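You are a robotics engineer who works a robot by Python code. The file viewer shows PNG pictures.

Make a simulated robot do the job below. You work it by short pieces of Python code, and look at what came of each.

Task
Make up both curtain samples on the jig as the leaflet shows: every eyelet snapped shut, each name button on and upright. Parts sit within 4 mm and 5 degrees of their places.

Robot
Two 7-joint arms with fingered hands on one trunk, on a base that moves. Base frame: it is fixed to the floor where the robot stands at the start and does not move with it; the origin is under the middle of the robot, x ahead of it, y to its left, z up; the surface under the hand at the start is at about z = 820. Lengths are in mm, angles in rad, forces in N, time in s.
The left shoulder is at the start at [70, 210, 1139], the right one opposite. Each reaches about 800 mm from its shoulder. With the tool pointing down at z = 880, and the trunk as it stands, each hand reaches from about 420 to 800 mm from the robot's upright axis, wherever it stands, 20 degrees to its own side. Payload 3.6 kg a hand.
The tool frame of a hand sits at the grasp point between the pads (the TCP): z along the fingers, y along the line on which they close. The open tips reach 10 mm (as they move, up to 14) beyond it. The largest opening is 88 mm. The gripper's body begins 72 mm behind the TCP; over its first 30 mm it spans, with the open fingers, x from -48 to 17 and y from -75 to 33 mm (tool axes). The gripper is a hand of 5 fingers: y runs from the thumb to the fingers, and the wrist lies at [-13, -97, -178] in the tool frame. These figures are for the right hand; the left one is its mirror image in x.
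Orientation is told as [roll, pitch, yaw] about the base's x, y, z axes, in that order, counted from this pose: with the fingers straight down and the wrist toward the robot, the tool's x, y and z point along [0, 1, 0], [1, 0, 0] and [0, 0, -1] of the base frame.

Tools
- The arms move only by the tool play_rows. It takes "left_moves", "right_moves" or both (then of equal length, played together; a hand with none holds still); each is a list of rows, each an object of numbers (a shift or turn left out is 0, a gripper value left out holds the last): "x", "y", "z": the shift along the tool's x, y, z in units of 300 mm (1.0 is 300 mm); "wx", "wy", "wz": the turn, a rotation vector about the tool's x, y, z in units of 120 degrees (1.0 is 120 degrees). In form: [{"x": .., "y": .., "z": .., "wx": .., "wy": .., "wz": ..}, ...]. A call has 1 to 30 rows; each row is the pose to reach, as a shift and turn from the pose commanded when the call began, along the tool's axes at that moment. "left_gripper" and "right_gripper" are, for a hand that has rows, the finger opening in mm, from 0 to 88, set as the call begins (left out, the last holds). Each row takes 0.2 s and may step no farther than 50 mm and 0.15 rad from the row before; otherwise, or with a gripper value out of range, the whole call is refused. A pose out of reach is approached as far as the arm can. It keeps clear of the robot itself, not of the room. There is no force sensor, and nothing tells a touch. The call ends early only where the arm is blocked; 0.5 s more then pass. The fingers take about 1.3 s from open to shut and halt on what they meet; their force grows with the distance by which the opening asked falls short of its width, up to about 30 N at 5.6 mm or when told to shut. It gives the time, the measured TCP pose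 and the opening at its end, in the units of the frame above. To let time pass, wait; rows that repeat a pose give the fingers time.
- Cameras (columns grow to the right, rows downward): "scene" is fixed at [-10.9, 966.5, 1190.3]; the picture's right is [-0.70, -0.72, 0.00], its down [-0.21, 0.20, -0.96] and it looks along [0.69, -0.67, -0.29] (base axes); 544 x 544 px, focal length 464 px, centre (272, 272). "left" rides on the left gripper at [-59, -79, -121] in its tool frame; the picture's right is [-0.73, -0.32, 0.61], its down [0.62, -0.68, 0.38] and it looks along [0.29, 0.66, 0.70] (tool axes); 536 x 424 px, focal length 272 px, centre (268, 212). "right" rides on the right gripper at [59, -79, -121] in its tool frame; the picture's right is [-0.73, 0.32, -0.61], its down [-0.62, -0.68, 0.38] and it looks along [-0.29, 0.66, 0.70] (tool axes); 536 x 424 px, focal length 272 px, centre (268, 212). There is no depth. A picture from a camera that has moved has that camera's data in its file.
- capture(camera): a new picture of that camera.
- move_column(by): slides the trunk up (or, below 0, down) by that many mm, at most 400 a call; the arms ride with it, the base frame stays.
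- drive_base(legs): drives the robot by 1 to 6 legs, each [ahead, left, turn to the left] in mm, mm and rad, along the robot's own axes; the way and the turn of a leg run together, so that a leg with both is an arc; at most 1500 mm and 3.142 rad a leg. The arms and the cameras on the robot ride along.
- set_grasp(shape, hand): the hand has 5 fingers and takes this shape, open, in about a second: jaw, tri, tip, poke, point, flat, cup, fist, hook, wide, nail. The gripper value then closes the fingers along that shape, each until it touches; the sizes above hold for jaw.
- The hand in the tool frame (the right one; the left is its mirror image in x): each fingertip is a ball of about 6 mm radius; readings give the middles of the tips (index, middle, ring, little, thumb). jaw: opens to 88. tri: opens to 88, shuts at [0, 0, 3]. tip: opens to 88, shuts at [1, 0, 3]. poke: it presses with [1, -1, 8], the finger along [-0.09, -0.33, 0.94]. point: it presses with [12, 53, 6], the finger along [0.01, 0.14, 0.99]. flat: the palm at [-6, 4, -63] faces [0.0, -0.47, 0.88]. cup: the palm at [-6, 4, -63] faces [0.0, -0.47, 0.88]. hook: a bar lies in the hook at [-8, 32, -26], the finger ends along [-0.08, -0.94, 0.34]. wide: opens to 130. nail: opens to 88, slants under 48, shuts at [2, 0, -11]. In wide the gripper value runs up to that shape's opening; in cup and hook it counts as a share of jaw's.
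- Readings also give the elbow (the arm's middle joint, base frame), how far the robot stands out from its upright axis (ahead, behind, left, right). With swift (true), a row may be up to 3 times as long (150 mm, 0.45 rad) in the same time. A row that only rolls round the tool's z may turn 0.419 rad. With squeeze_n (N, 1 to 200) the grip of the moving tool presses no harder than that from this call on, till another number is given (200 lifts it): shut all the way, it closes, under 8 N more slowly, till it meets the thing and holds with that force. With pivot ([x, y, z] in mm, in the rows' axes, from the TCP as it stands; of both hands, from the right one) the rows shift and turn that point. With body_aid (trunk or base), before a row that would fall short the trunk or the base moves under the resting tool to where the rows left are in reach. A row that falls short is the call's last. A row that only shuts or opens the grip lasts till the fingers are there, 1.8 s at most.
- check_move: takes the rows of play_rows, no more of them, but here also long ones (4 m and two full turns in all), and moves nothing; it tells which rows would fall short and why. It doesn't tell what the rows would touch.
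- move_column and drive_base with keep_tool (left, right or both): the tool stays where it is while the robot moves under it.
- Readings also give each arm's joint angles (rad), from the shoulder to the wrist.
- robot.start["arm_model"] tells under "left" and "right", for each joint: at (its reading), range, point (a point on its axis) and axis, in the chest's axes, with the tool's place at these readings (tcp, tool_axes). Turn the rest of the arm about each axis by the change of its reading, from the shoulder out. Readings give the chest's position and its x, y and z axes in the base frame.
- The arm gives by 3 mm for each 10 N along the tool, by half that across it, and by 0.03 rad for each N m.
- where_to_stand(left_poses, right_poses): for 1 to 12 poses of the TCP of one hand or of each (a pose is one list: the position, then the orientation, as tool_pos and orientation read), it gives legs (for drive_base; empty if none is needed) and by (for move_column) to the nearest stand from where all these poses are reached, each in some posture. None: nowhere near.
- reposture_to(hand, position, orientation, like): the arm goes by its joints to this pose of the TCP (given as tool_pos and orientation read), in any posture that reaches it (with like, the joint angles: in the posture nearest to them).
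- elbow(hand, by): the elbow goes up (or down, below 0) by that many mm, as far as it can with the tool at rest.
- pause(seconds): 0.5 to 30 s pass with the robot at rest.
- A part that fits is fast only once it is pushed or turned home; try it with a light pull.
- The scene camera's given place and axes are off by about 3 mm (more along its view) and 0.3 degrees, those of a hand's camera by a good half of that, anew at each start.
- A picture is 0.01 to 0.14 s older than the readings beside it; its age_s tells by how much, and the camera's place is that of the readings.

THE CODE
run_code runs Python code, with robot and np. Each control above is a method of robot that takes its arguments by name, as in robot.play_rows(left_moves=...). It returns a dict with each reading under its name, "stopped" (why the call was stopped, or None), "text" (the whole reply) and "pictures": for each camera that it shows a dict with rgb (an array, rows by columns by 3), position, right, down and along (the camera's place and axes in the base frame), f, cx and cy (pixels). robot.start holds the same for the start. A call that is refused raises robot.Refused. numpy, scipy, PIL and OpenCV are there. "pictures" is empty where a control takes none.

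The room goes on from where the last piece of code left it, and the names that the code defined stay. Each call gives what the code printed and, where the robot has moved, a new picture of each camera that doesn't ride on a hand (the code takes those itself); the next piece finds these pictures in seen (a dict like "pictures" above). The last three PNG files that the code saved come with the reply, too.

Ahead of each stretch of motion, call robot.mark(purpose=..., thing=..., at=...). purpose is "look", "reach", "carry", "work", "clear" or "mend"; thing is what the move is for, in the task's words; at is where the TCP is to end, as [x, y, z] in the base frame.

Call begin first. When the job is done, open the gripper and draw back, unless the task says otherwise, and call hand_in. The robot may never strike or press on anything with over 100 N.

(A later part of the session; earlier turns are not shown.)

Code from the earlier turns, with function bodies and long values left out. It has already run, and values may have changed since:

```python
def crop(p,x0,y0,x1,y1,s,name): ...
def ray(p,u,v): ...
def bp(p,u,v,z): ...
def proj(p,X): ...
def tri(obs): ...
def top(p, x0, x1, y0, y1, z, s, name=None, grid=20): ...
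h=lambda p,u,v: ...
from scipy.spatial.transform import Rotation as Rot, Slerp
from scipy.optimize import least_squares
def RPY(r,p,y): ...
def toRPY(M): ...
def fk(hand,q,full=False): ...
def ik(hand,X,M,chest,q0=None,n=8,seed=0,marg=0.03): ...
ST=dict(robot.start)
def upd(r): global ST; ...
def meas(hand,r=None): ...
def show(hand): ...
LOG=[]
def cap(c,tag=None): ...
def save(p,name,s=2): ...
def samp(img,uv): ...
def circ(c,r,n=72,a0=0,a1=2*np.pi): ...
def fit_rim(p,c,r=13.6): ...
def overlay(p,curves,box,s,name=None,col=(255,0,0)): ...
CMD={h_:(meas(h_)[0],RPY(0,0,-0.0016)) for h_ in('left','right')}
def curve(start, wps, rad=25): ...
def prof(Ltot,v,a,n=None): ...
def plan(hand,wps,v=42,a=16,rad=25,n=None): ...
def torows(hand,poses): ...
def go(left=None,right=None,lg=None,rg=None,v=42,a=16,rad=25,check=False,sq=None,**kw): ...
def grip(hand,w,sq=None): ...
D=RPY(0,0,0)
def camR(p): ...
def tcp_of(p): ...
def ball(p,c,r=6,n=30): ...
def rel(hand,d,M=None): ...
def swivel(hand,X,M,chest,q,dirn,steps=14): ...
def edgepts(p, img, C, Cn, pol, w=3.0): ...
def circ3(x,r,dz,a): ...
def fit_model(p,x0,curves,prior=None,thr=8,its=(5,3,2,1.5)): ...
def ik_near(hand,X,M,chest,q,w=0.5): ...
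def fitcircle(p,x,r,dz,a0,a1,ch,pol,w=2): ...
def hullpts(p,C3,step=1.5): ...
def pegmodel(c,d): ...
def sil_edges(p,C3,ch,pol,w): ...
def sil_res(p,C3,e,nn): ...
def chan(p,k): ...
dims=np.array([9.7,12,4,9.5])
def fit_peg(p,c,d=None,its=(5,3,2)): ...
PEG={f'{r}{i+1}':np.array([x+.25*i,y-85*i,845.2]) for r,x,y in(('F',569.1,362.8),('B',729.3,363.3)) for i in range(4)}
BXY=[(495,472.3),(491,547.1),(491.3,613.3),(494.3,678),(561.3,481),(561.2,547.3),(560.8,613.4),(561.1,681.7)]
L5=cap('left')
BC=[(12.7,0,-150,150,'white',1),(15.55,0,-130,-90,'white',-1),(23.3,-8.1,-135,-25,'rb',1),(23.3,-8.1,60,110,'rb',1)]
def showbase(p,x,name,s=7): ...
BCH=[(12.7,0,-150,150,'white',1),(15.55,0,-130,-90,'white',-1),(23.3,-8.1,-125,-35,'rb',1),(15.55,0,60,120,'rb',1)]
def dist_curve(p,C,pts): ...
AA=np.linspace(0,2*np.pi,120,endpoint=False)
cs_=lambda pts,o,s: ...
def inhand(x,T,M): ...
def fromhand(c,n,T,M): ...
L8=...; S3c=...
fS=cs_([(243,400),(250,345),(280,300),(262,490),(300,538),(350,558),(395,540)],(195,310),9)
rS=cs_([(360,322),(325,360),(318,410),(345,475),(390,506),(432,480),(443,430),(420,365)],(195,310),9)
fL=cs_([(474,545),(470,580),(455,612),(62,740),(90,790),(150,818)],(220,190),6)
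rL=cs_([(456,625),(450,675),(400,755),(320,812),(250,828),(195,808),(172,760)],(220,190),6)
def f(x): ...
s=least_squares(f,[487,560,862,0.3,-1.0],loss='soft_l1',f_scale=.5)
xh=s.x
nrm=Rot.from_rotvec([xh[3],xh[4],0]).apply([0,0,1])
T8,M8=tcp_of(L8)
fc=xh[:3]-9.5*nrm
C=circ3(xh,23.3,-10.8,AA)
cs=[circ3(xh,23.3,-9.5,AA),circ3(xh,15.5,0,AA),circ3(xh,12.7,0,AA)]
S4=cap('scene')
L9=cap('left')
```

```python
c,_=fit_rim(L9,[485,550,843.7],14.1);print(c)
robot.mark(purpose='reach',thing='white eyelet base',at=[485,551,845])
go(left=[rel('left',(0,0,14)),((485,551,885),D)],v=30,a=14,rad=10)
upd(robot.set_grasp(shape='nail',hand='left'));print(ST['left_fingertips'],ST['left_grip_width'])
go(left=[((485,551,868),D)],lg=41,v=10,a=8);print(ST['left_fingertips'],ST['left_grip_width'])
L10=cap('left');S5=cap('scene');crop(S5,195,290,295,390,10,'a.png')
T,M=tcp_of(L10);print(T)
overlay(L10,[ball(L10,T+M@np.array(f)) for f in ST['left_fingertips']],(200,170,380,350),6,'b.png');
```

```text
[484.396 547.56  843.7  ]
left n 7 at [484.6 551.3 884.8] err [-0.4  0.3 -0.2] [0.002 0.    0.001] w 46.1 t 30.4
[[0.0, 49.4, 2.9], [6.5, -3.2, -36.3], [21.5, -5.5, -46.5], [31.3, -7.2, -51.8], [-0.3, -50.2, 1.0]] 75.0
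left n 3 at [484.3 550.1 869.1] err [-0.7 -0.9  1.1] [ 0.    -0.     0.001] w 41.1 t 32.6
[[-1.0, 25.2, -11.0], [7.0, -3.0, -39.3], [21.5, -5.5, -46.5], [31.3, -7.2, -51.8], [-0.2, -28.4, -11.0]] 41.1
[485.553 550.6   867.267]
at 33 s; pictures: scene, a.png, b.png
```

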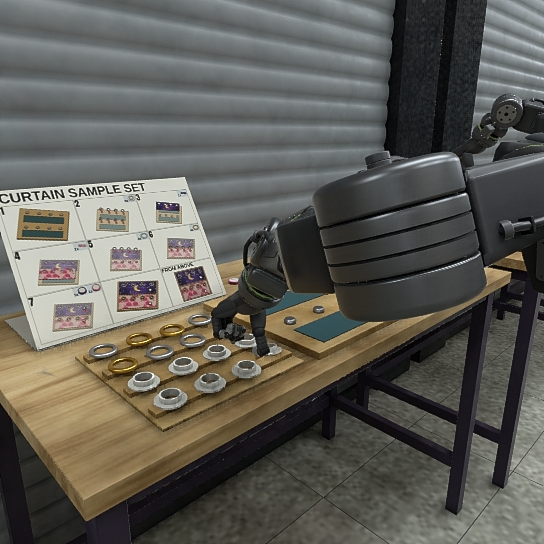

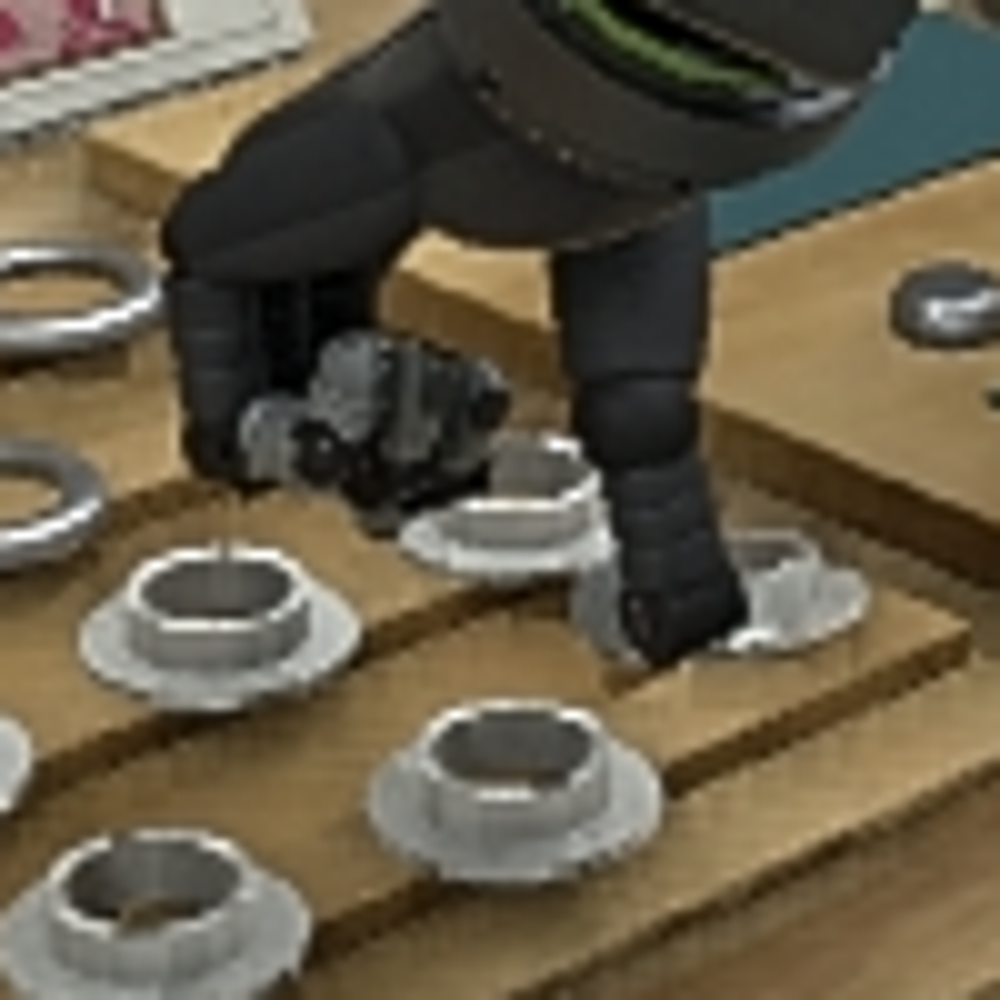

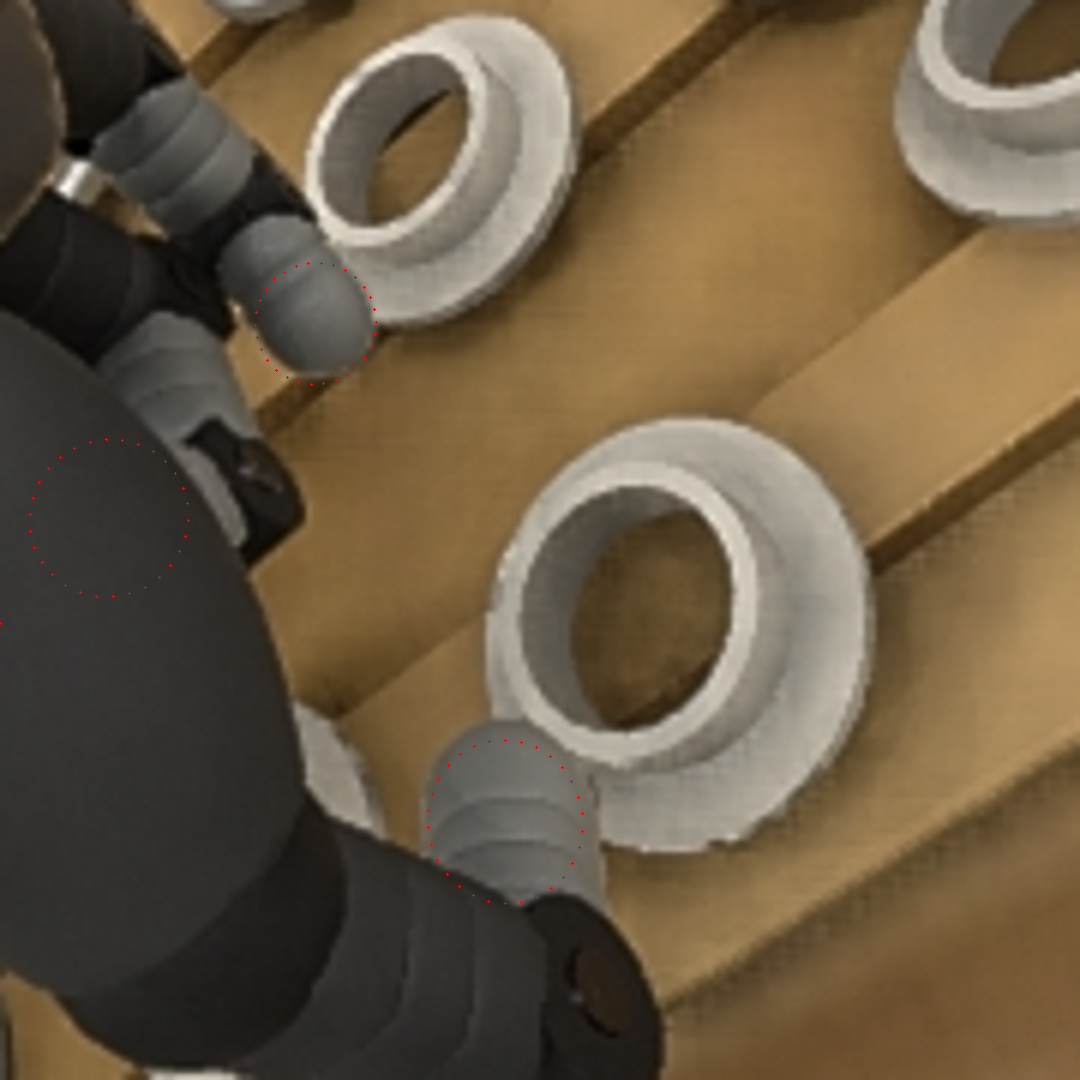

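```python
def locate_base(p,xy,z=843.7,curves=None):
    c,_=fit_rim(p,[xy[0],xy[1],z],14.1)
    x,e,n=fit_model(p,np.r_[c,0,0],curves or BC,prior=(np.r_[c,0,0],np.array([9,9,.05,.001,.001])),its=(2,1.5));return x,e
x,e=locate_base(L10,(485,549));print(x,e)
T,M=tcp_of(L10);d=x[:2]-T[:2]+[1.5,0.5];print(d)
go(left=[rel('left',(d[0],d[1],-20)),rel('left',(d[0],d[1],-36.5))],lg=37,v=12,a=6);print(ST['left_fingertips'])
L11=cap('left');S5=cap('scene');crop(S5,205,310,295,400,11,'a.png')
T,M=tcp_of(L11);print(T)
x,e,n=fit_model(L11,x,BCH,its=(4,3,2,1.5));print(x,e,n)
overlay(L11,[ball(L11,T+M@np.array(f)) for f in ST['left_fingertips']]+[circ3(x,15.5,0,AA),circ3(x,23.3,-8.1,AA)],(210,190,360,340),7,'b.png');
```

```text
[484.789 547.074 843.699  -0.      0.   ] 0.11353864641738737
[ 0.736 -3.026]
left n 5 at [485.8 548.  832.2] err [0.1 0.  0.7] [ 0.    -0.     0.001] w 37.2 t 34.1
[[-1.6, 24.6, -10.9], [7.0, -3.0, -39.3], [21.5, -5.5, -46.5], [31.3, -7.2, -51.8], [0.1, -25.1, -10.5]]
[485.358 547.504 831.107]
[483.46  547.361 843.634  -0.001  -0.014] 0.17566029205072692 99
at 34 s; pictures: scene, a.png, b.png
```

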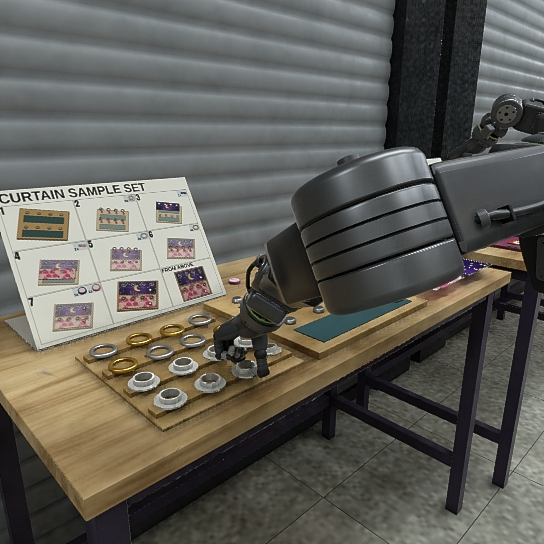

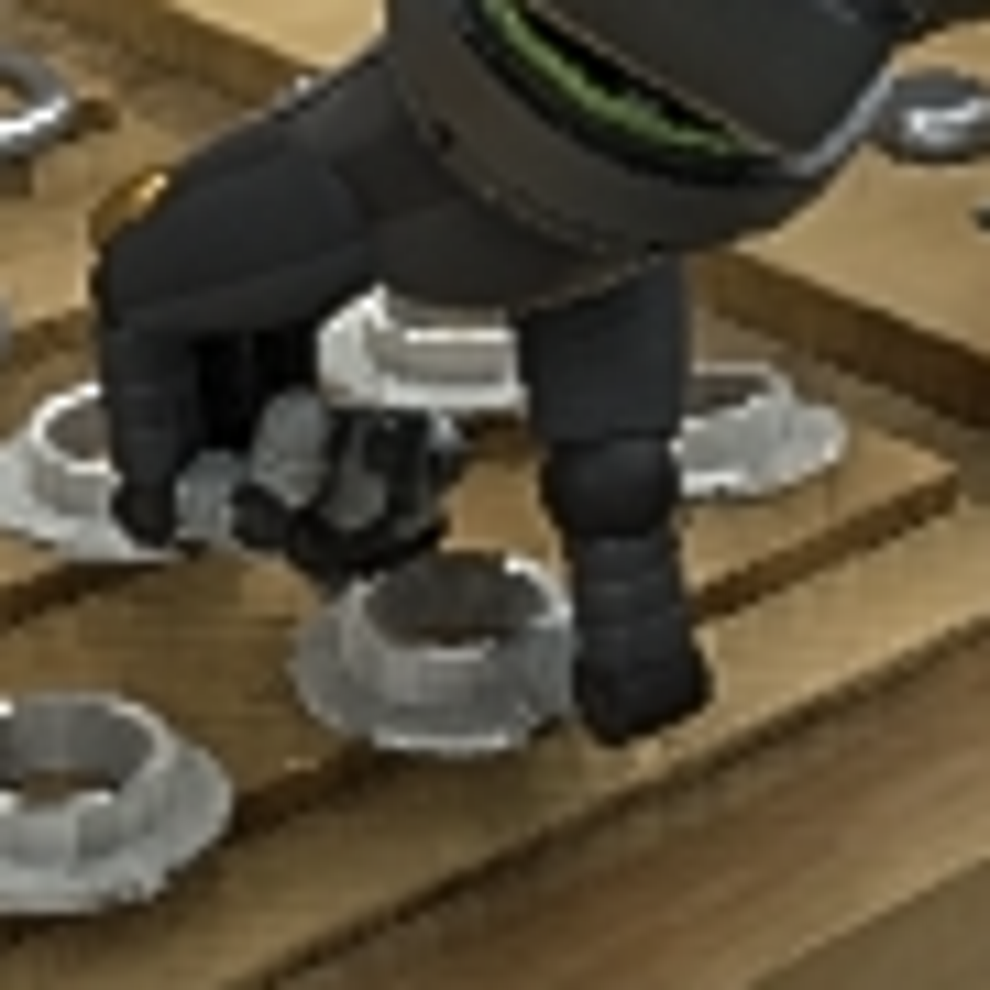

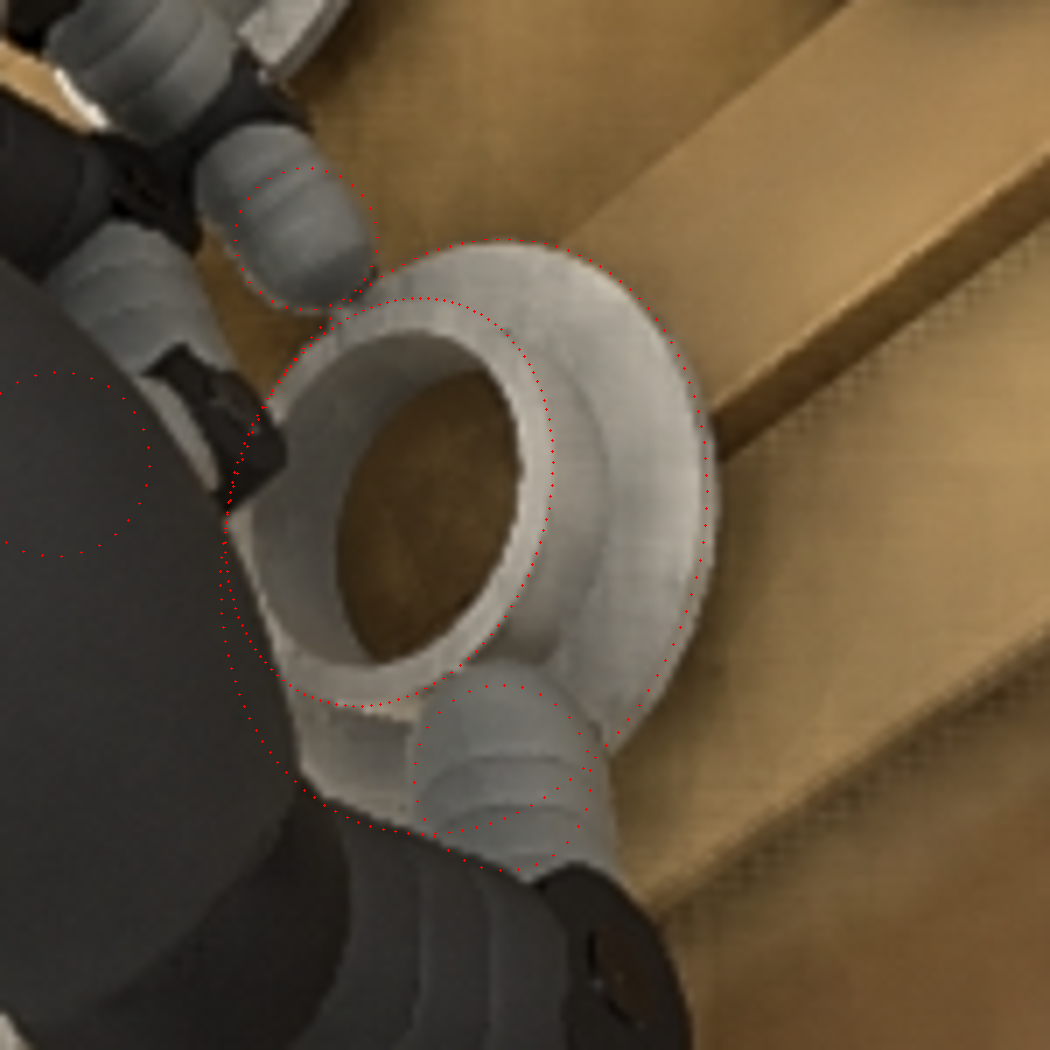

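```python
grip('left',27,sq=5)
def inspect(name=None,x0=None,hand='left',dz=12.3):
    p=cap(hand);T,M=tcp_of(p)
    x,e,n=fit_model(p,np.r_[T+M@[0,-1,-dz],0,0] if x0 is None else x0,BCH,its=(5,4,3,2,1.5));c,nn=inhand(x,T,M)
    print('base',x,'fit',round(e,2),n,'in tool',c,nn,'tcp',T)
    if name:overlay(p,[ball(p,T+M@np.array(f)) for f in ST[hand+'_fingertips']]+[circ3(x,15.5,0,AA),circ3(x,23.3,-8.1,AA)],(210,190,360,340),6,name)
    return p,x,c,nn
_=inspect('a.png')
```

```text
left w 32.1 [[-1.1, 21.8, -9.5], [7.2, -2.6, -46.3], [20.4, -6.2, -51.4], [30.1, -6.2, -55.9], [-0.5, -23.1, -12.7]] [485.8, 547.9, 832.3] t 35.5
base [482.359 546.733 843.766   0.003   0.005] fit 0.18 107 in tool [ -0.608  -2.949 -12.455] [-0.     0.003 -1.   ] tcp [485.287 547.367 831.308]
at 35 s; pictures: scene, a.png
```

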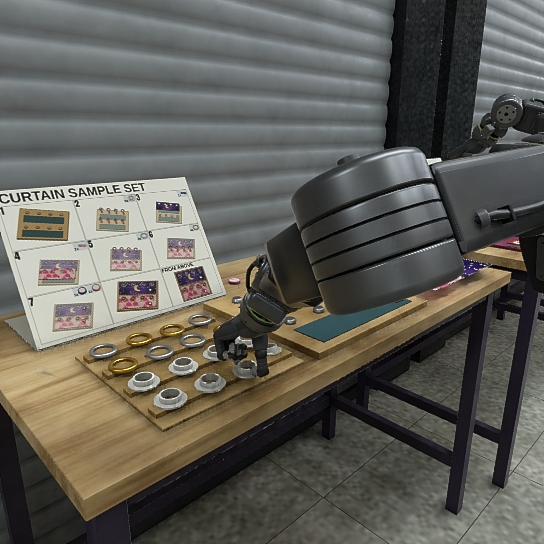

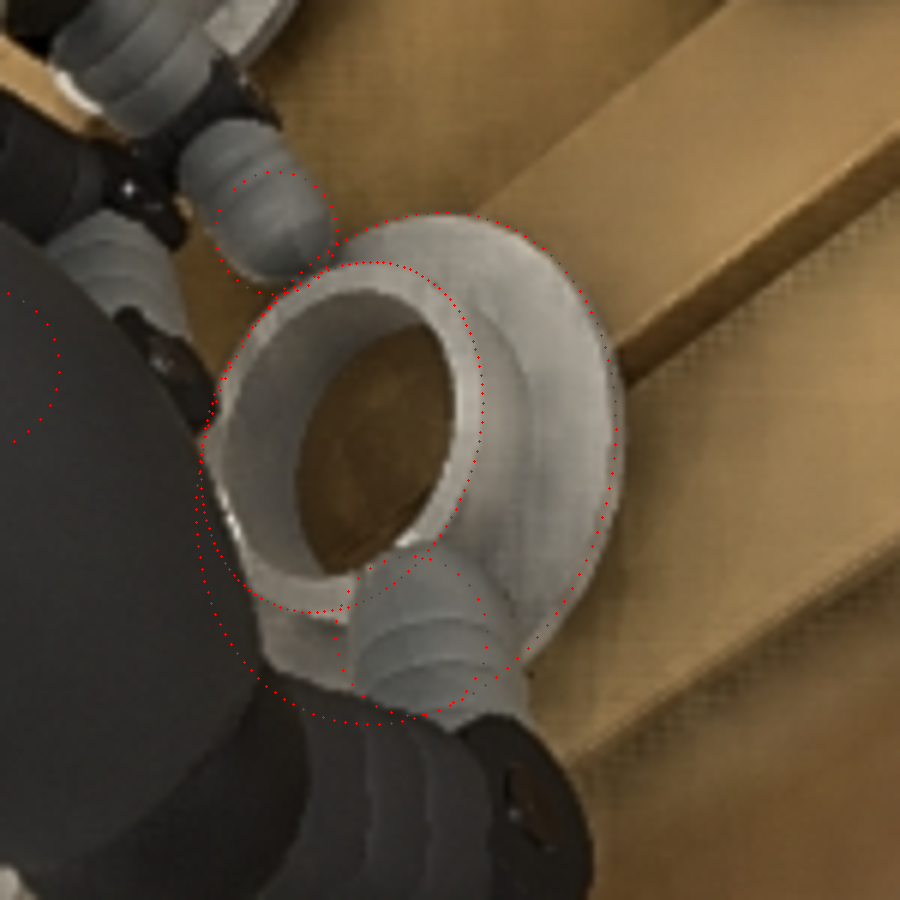

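```python
robot.mark(purpose='carry',thing='white eyelet base',at=[730,108,835])
go(left=[rel('left',(0,0,8))],v=5,a=5);print(ST['left_fingertips'])
p,x,c,nn=inspect('a.png');crop(p,225,200,295,260,14,'b.png');crop(cap('scene'),205,310,295,400,11,'c.png')
```

```text
left n 3 at [485.  548.5 840. ] err [-0.7  0.5  0.5] [ 0.    -0.     0.001] w 31.6 t 36.5
[[-1.8, 22.3, -9.4], [6.6, -2.0, -48.4], [21.0, -3.7, -53.2], [31.3, -5.7, -57.9], [-0.5, -23.1, -12.7]]
base [483.641 548.689 851.223   0.      0.023] fit 0.19 106 in tool [ -0.648  -2.726 -12.259] [ 0.002  0.021 -1.   ] tcp [486.342 549.362 838.96 ]
at 37 s; pictures: scene, a.png, b.png, c.png
```

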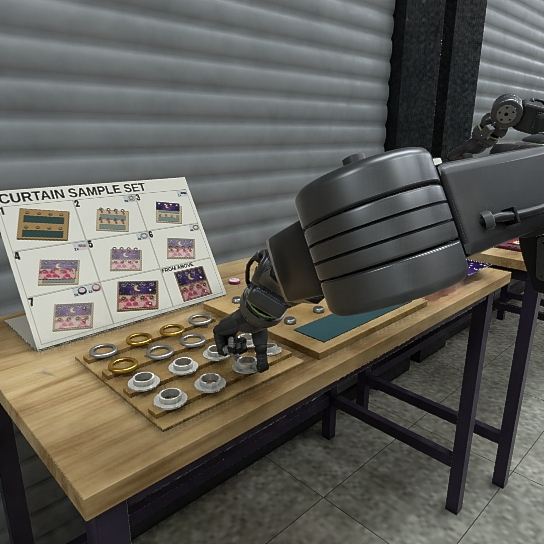

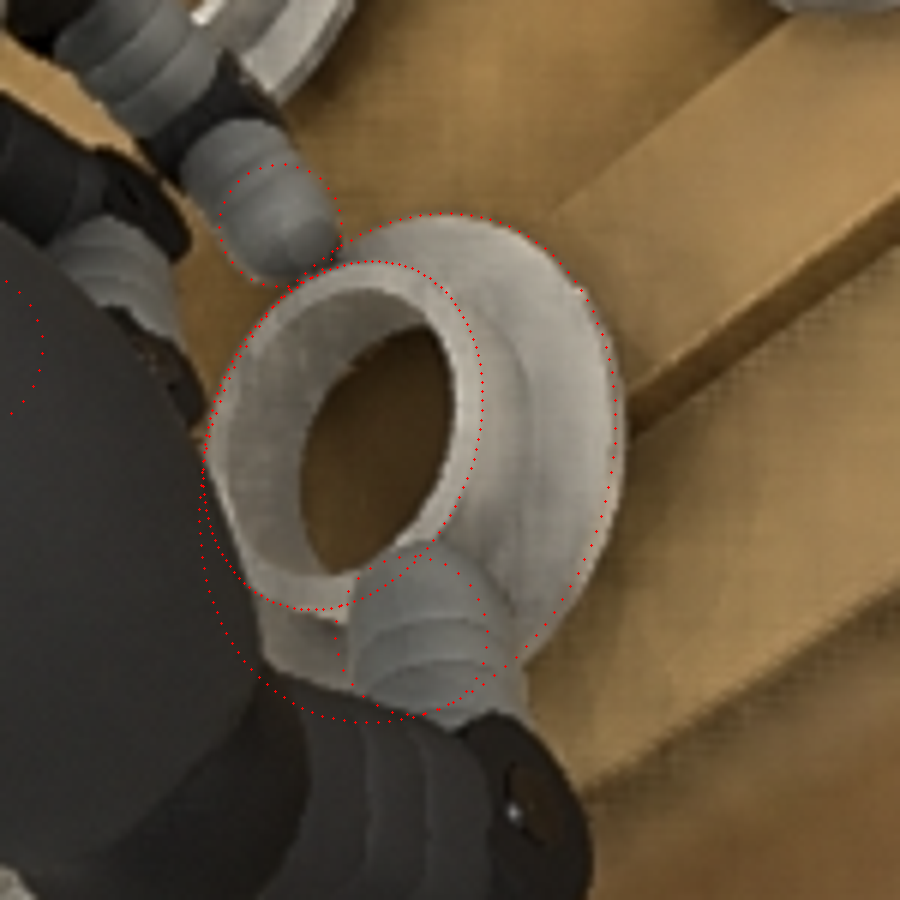

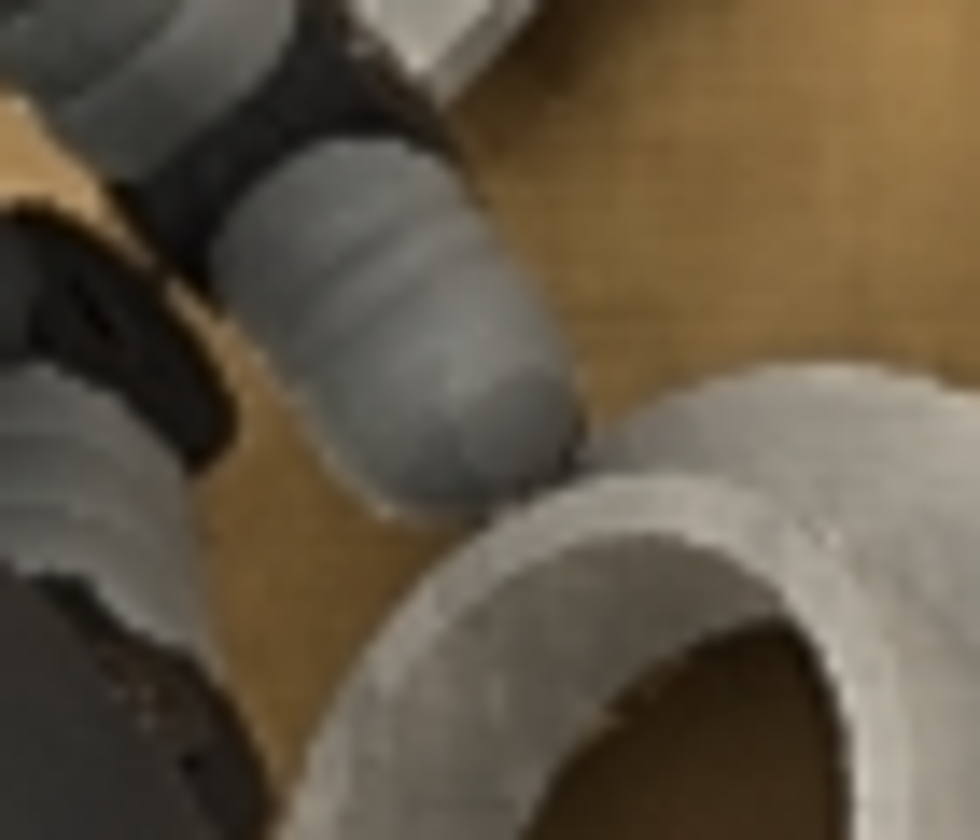

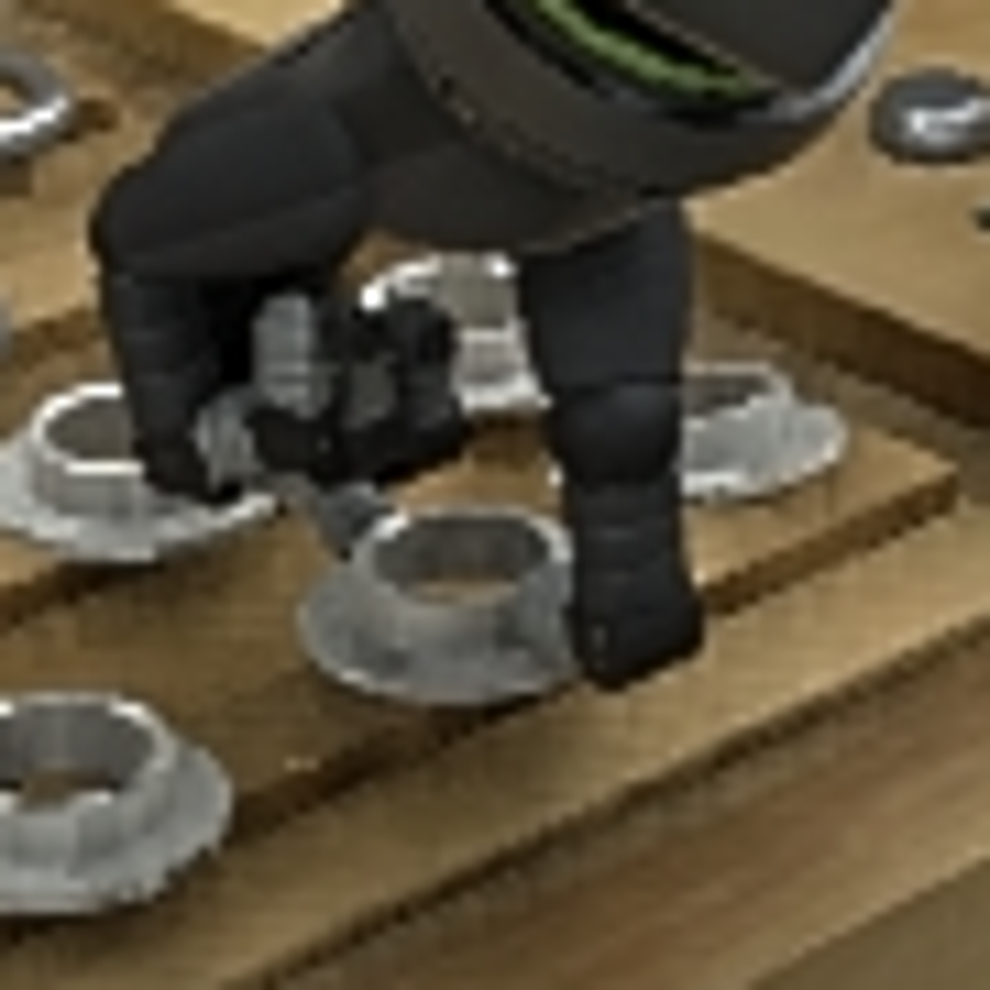

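```python
robot.mark(purpose='carry',thing='white eyelet base',at=[572,363,835])
Xt=np.r_[PEG['F1'][:2]-(D@c)[:2],872]
go(left=[rel('left',(0,0,33)),(Xt,D)],v=36,a=12);print(ST['left_fingertips'])
p,x,c,nn=inspect('a.png');save(p,'b.png')
for k in('F1','F2','B1','B2'):
    cc,r_,e,n_=fit_peg(p,PEG[k]);print(k,cc-PEG[k],round(r_,2))
```

```text
left n 10 at [570.6 364.6 872.4] err [-1.2  1.2  0.4] [0.002 0.002 0.001] w 31.2 t 39.0
[[-1.8, 22.3, -9.4], [6.6, -2.0, -48.4], [21.0, -3.7, -53.2], [31.3, -5.7, -57.9], [-0.5, -23.1, -12.7]]
base [570.524 362.165 885.273   0.008   0.027] fit 0.17 84 in tool [ -0.553  -2.595 -12.104] [-0.004  0.026 -1.   ] tcp [573.112 362.763 873.169]
F1 [ 0.854 -1.114  0.   ] 0.1
F2 [ 0.803 -0.198  0.   ] 0.19
B1 [-0.198 -0.775  0.   ] 0.22
B2 [ 0.184 -0.265  0.   ] 0.22
at 39 s; pictures: scene, a.png, b.png
```

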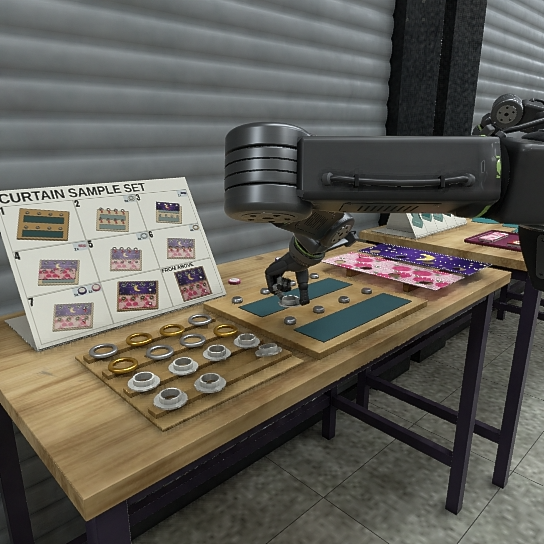

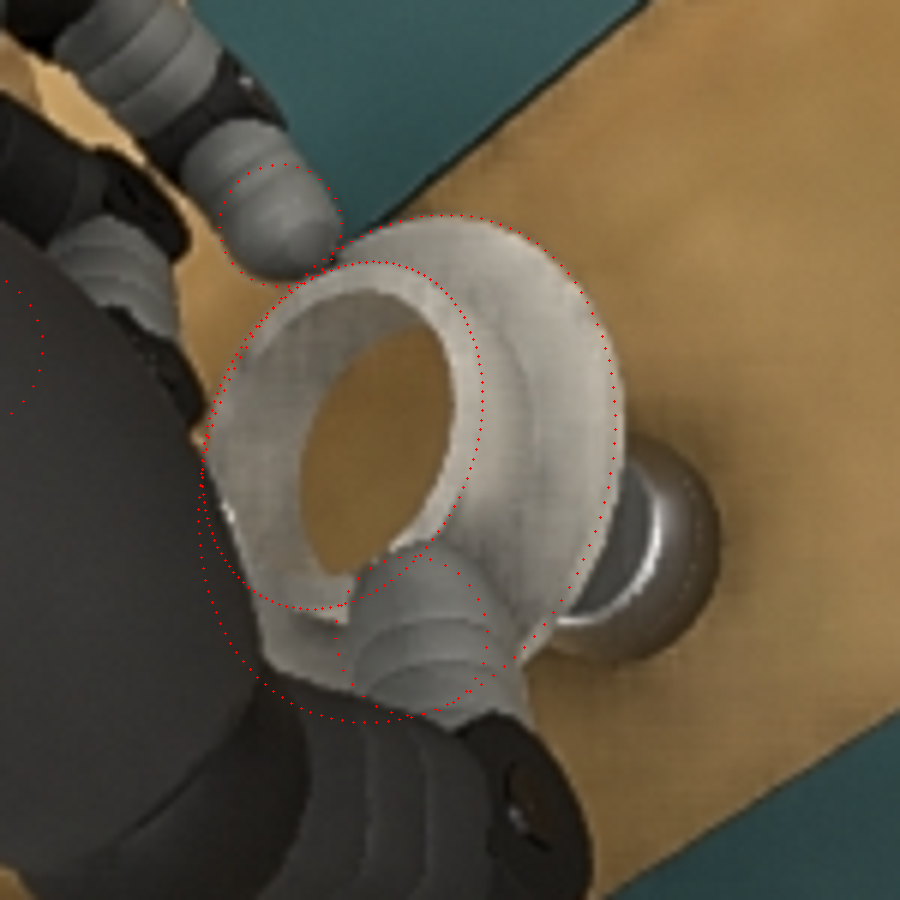

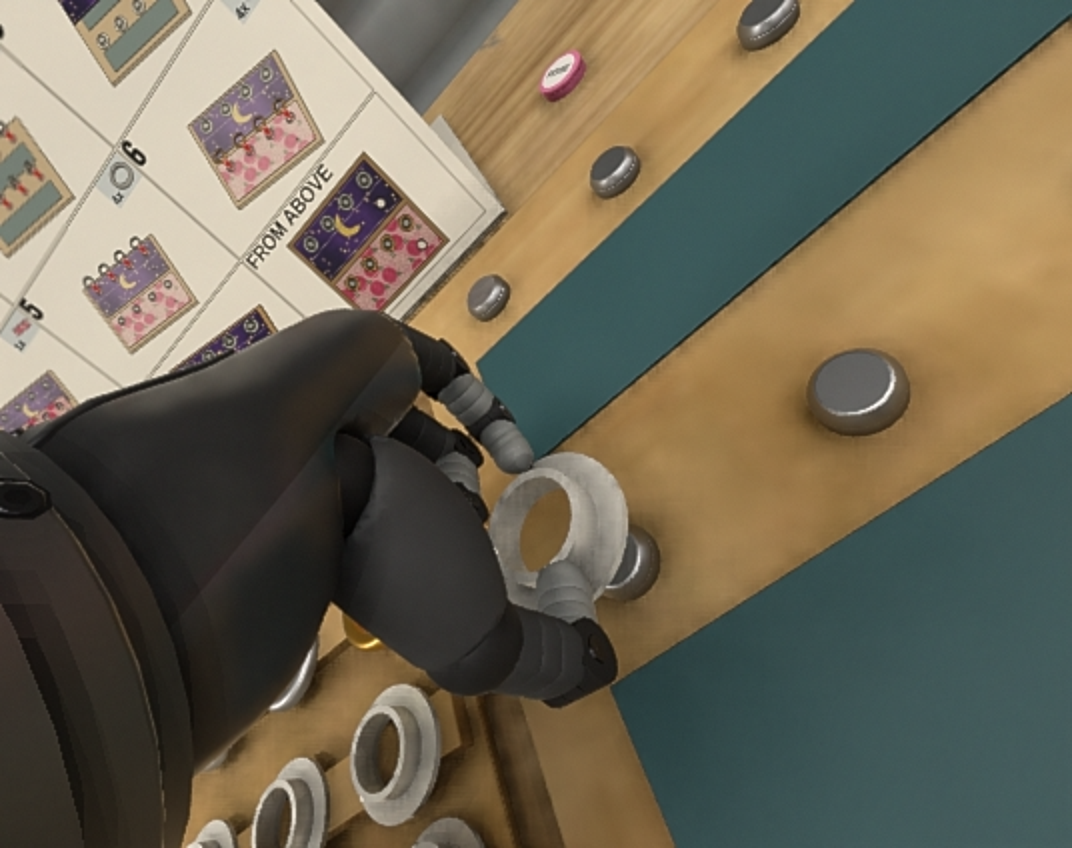

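```python
go(left=[rel('left',(-0.3,-0.5,-20)),rel('left',(-0.3,-0.5,-37.3))],v=12,a=6);print(ST['left_fingertips'])
p,x,c,nn=inspect('a.png')
```

```text
left n 5 at [570.9 364.3 835.1] err [-0.6  1.4  0.4] [0.002 0.    0.001] w 31.1 t 40.4
[[-0.8, 21.4, -10.6], [6.6, -2.0, -48.4], [21.0, -3.7, -53.2], [30.2, -5.3, -57.8], [-0.5, -23.1, -12.7]]
base [568.527 363.183 846.602  -0.008   0.024] fit 0.16 100 in tool [ -0.312  -2.999 -12.273] [ 0.009  0.022 -1.   ] tcp [571.499 363.511 834.324]
at 40 s; pictures: scene, a.png
```

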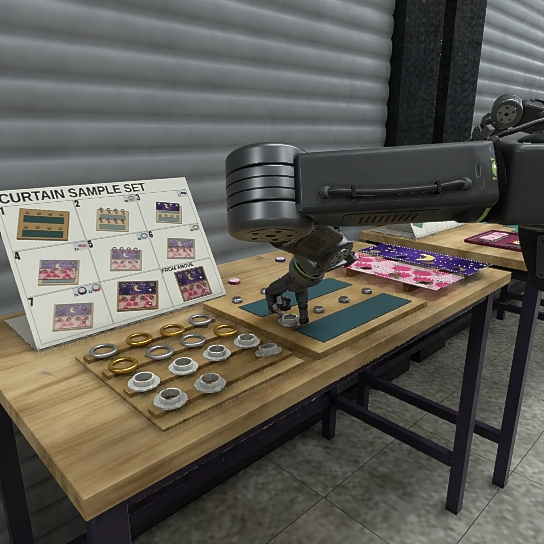

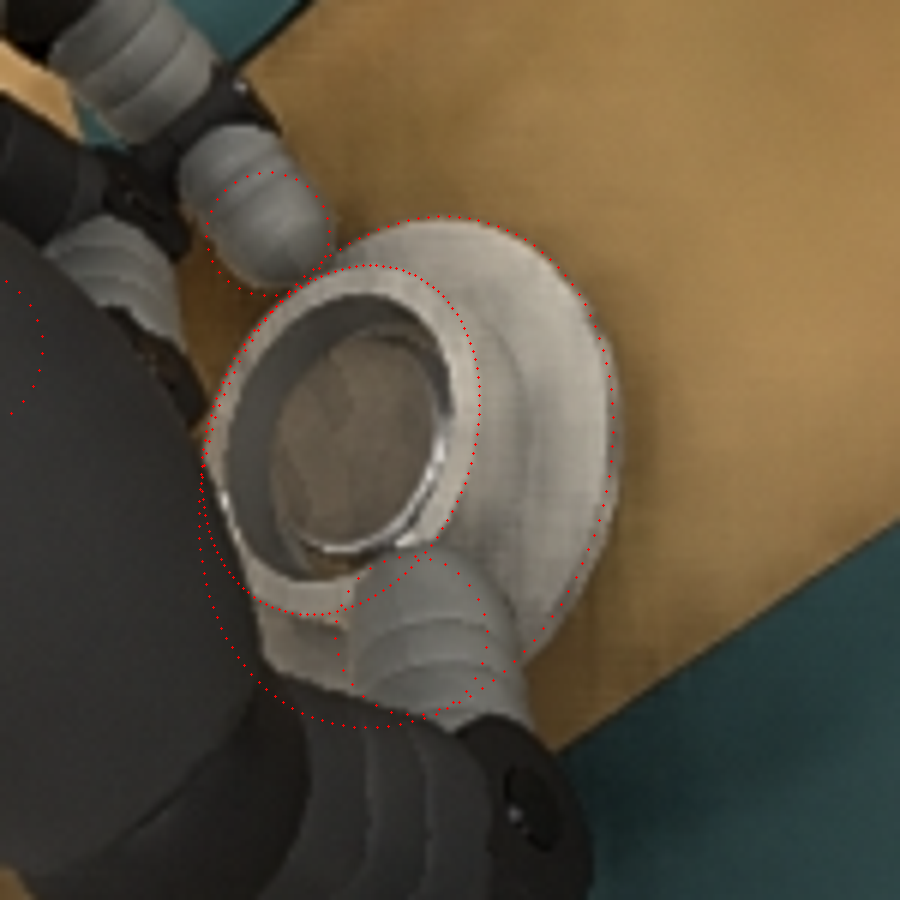

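```python
def approach_base(xy,M=None,first=False):
    M=D if M is None else M
    robot.mark(purpose='reach',thing='white eyelet base',at=[xy[0]+2,xy[1],831.5])
    go(left=[rel('left',(0,0,34)),((xy[0]+1.9,xy[1]+.5,868),M)],v=44,a=16)
    p=cap('left');T,Mt=tcp_of(p)
    x,e=locate_base(p,xy);d=x[:2]-T[:2]+[1.7,0.4];print('seen',x[:3],round(e,2),'corr',d)
    assert e<.3 and np.abs(d).max()<5
    go(left=[rel('left',(d[0],d[1],-20)),rel('left',(d[0],d[1],831.5-868))],v=14,a=8)
    p,x,c,nn=inspect(None,x0=x);return c
def pinch_base(name='a.png'):
    grip('left',27,sq=5);p,x,c,nn=inspect(name);return c,nn
def release(w=37):
    robot.mark(purpose='clear',thing='white eyelet base',at=list(CMD['left'][0]+[0,0,34]));grip('left',w)
release()
c=approach_base(BXY[2])
if abs(c[1]+2)<1.3 and abs(c[0]+.5)<1.3: c,nn=pinch_base()
```

```text
left w 37.4 [[-0.7, 24.9, -9.8], [7.1, -2.9, -40.6], [21.5, -7.4, -49.0], [31.0, -6.7, -54.1], [-1.2, -25.8, -11.0]] [571.1, 364.0, 835.0] t 41.7
left n 10 at [493.6 612.3 867.7] err [ 0.4 -1.5 -0.3] [-0.    -0.     0.001] w 37.4 t 44.9
seen [489.575 613.506 843.701] 0.13 corr [-2.476 -0.092]
left n 5 at [490.5 613.5 831. ] err [-0.2 -0.2 -0.5] [-0.    -0.     0.001] w 37.5 t 46.5
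base [489.155 612.925 846.193   0.004  -0.025] fit 0.18 100 in tool [ -0.618  -2.31  -12.965] [-0.003 -0.027 -1.   ] tcp [491.441 613.557 833.224]
left w 33.3 [[-0.8, 23.5, -11.0], [7.0, -3.3, -42.4], [20.8, -6.3, -48.6], [30.0, -7.3, -54.1], [-0.9, -23.3, -11.2]] [490.4, 613.7, 830.6] t 47.4
base [488.075 613.311 845.972  -0.002   0.001] fit 0.19 99 in tool [ -0.33   -3.262 -13.064] [ 0.003 -0.001 -1.   ] tcp [491.31  613.652 832.902]
at 47 s; pictures: scene, a.png
```

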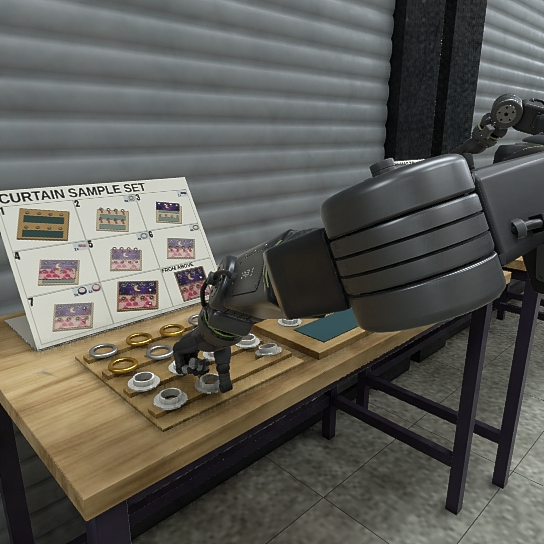

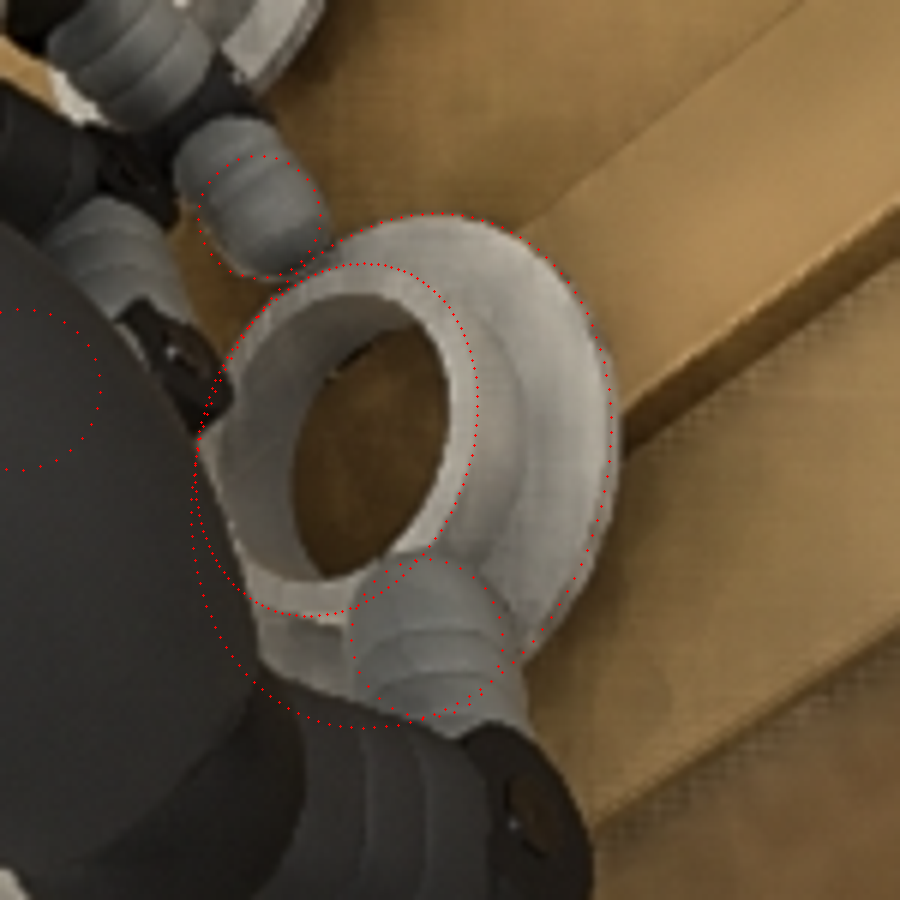

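```python
YAW={'1':0,'2':0,'3':-.15,'4':-.3}
def carry_base(k,c,test=True):
    M=RPY(0,0,YAW[k[1]]);Xt=np.r_[PEG[k][:2]-(M@c)[:2],874]
    robot.mark(purpose='carry',thing='white eyelet base',at=[Xt[0],Xt[1],835])
    if test:
        go(left=[rel('left',(0,0,10))],v=6,a=6);p,x,c2,nn=inspect()
        assert ST['left_grip_width']>29.5 and abs(c2[2]+12.5)<2.5 and nn[2]<-.99,'hold'
    go(left=[((*CMD['left'][0][:2],872),CMD['left'][1]),(Xt,M)],v=40,a=12)
    p,x,c2,nn=inspect()
    assert ST['left_grip_width']>29.5 and abs(c2[2]+12.5)<2.5 and nn[2]<-.99,'hold'
    cc,r_,e,n_=fit_peg(p,PEG[k]);print(k,cc-PEG[k],round(r_,2))
    bore=x[:3]-10.8*Rot.from_rotvec([x[3],x[4],0]).apply([0,0,1]);d=cc[:2]-bore[:2];print('offset',d)
    u=proj(p,x[:3]);overlay(p,[pegmodel(cc,dims),circ3(x,15.5,0,AA[::2]),circ3(x,23.3,-8.1,AA[::2])],(210,190,360,340),5,'a.png')
    return p,d
def lower_base(d):
    go(left=[rel('left',(d[0],d[1],-22)),rel('left',(d[0],d[1],834.9-CMD['left'][0][2]))],v=13,a=7)
    p,x,c,nn=inspect('b.png');return abs(c[2]+12.5)<2 and nn[2]<-.995
p,d=carry_base('B4',c);save(p,'c.png');show('left')
```

```text
left n 3 at [491.  614.5 839.8] err [ 0.3  0.8 -1.7] [-0.    -0.     0.001] w 32.6 t 48.7
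base [487.895 613.065 854.985  -0.004   0.021] fit 0.2 101 in tool [ -0.851  -3.054 -12.975] [ 0.007  0.019 -1.   ] tcp [490.926 613.947 842.007]
left n 18 at [733.3 107.3 872.9] err [ 0.  -0.4 -1.1] [-0.     0.003 -0.001] w 26.2 t 53.2
base [810.388 142.899 840.682   2.971  -1.967] fit 0.32 11 in tool [57.699 61.707 34.047] [0.391 0.118 0.913] tcp [734.442 105.953 874.788]
Traceback (most recent call last):
  File "code32", line 18, in <module>
    p,d=carry_base('B4',c);save(p,'c.png');show('left')
        ~~~~~~~~~~^^^^^^^^
  File "code32", line 10, in carry_base
    assert ST['left_grip_width']>29.5 and abs(c2[2]+12.5)<2.5 and nn[2]<-.99,'hold'
           ^^^^^^^^^^^^^^^^^^^^^^^^^^^^^^^^^^^^^^^^^^^^^^^^^^^^^^^^^^^^^^^^^
AssertionError: hold
at 53 s; pictures: scene
```

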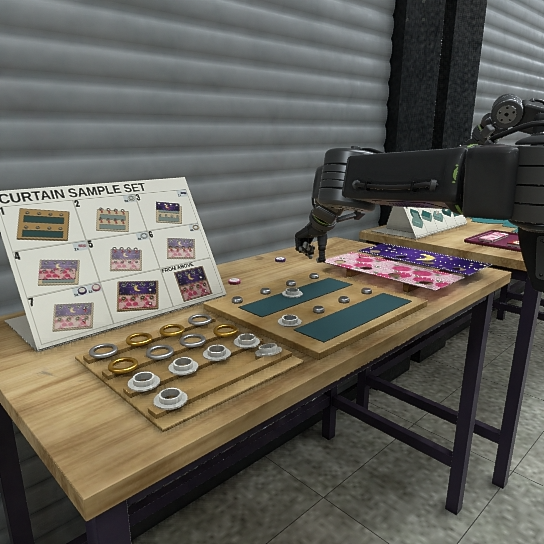

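```python
S6=cap('scene');S6c=dict(S6);S6c['position']=S6['position']+np.array([1.8,2.0,-1.3])
g=bp(S6c,292,289.5,849.3);print(g)
c,sc=fit_rim(S6c,g,14.1);print(c,sc)
c1,sc=fit_rim(S6c,PEG['F1']+[0,0,1.4],14.1);print(c1,sc)
save(LOG[-2],'a.png');crop(S6,260,215,350,335,9,'b.png')
R3=cap('right');save(R3,'c.png');show('left')
# slant of the distal links in the nail shape
def on_tool_plane(p,u,v,xt):
    T,M=tcp_of(p);o,d=ray(p,u,v);o=M.T@(o-T);d=M.T@d;return o+d*(xt-o[0])/d[0]
print('thumb IP',on_tool_plane(L11,210+620/7,190+970/7,-8),'index DIP',on_tool_plane(L11,210+250/7,190+85/7,-7))
```

```text
[671.417 247.419 849.3  ]
[668.396 249.22  849.3  ] 31.623064649238586
[564.418 365.6   846.6  ] 57.688319766088796
left [733.3, 107.3, 872.9] [-0.001, 0.003, -0.301] w 26.2 q [1.518, -0.045, -1.822, 0.873, 1.215, -0.853, 0.84] elb [444.7, 357.2, 1114.5] chest [73.9, 187.1, 1139.0] t 53.2
thumb IP [ -8.    -43.851 -21.099] index DIP [ -7.     33.349 -20.321]
at 53 s; pictures: a.png, b.png, c.png
```

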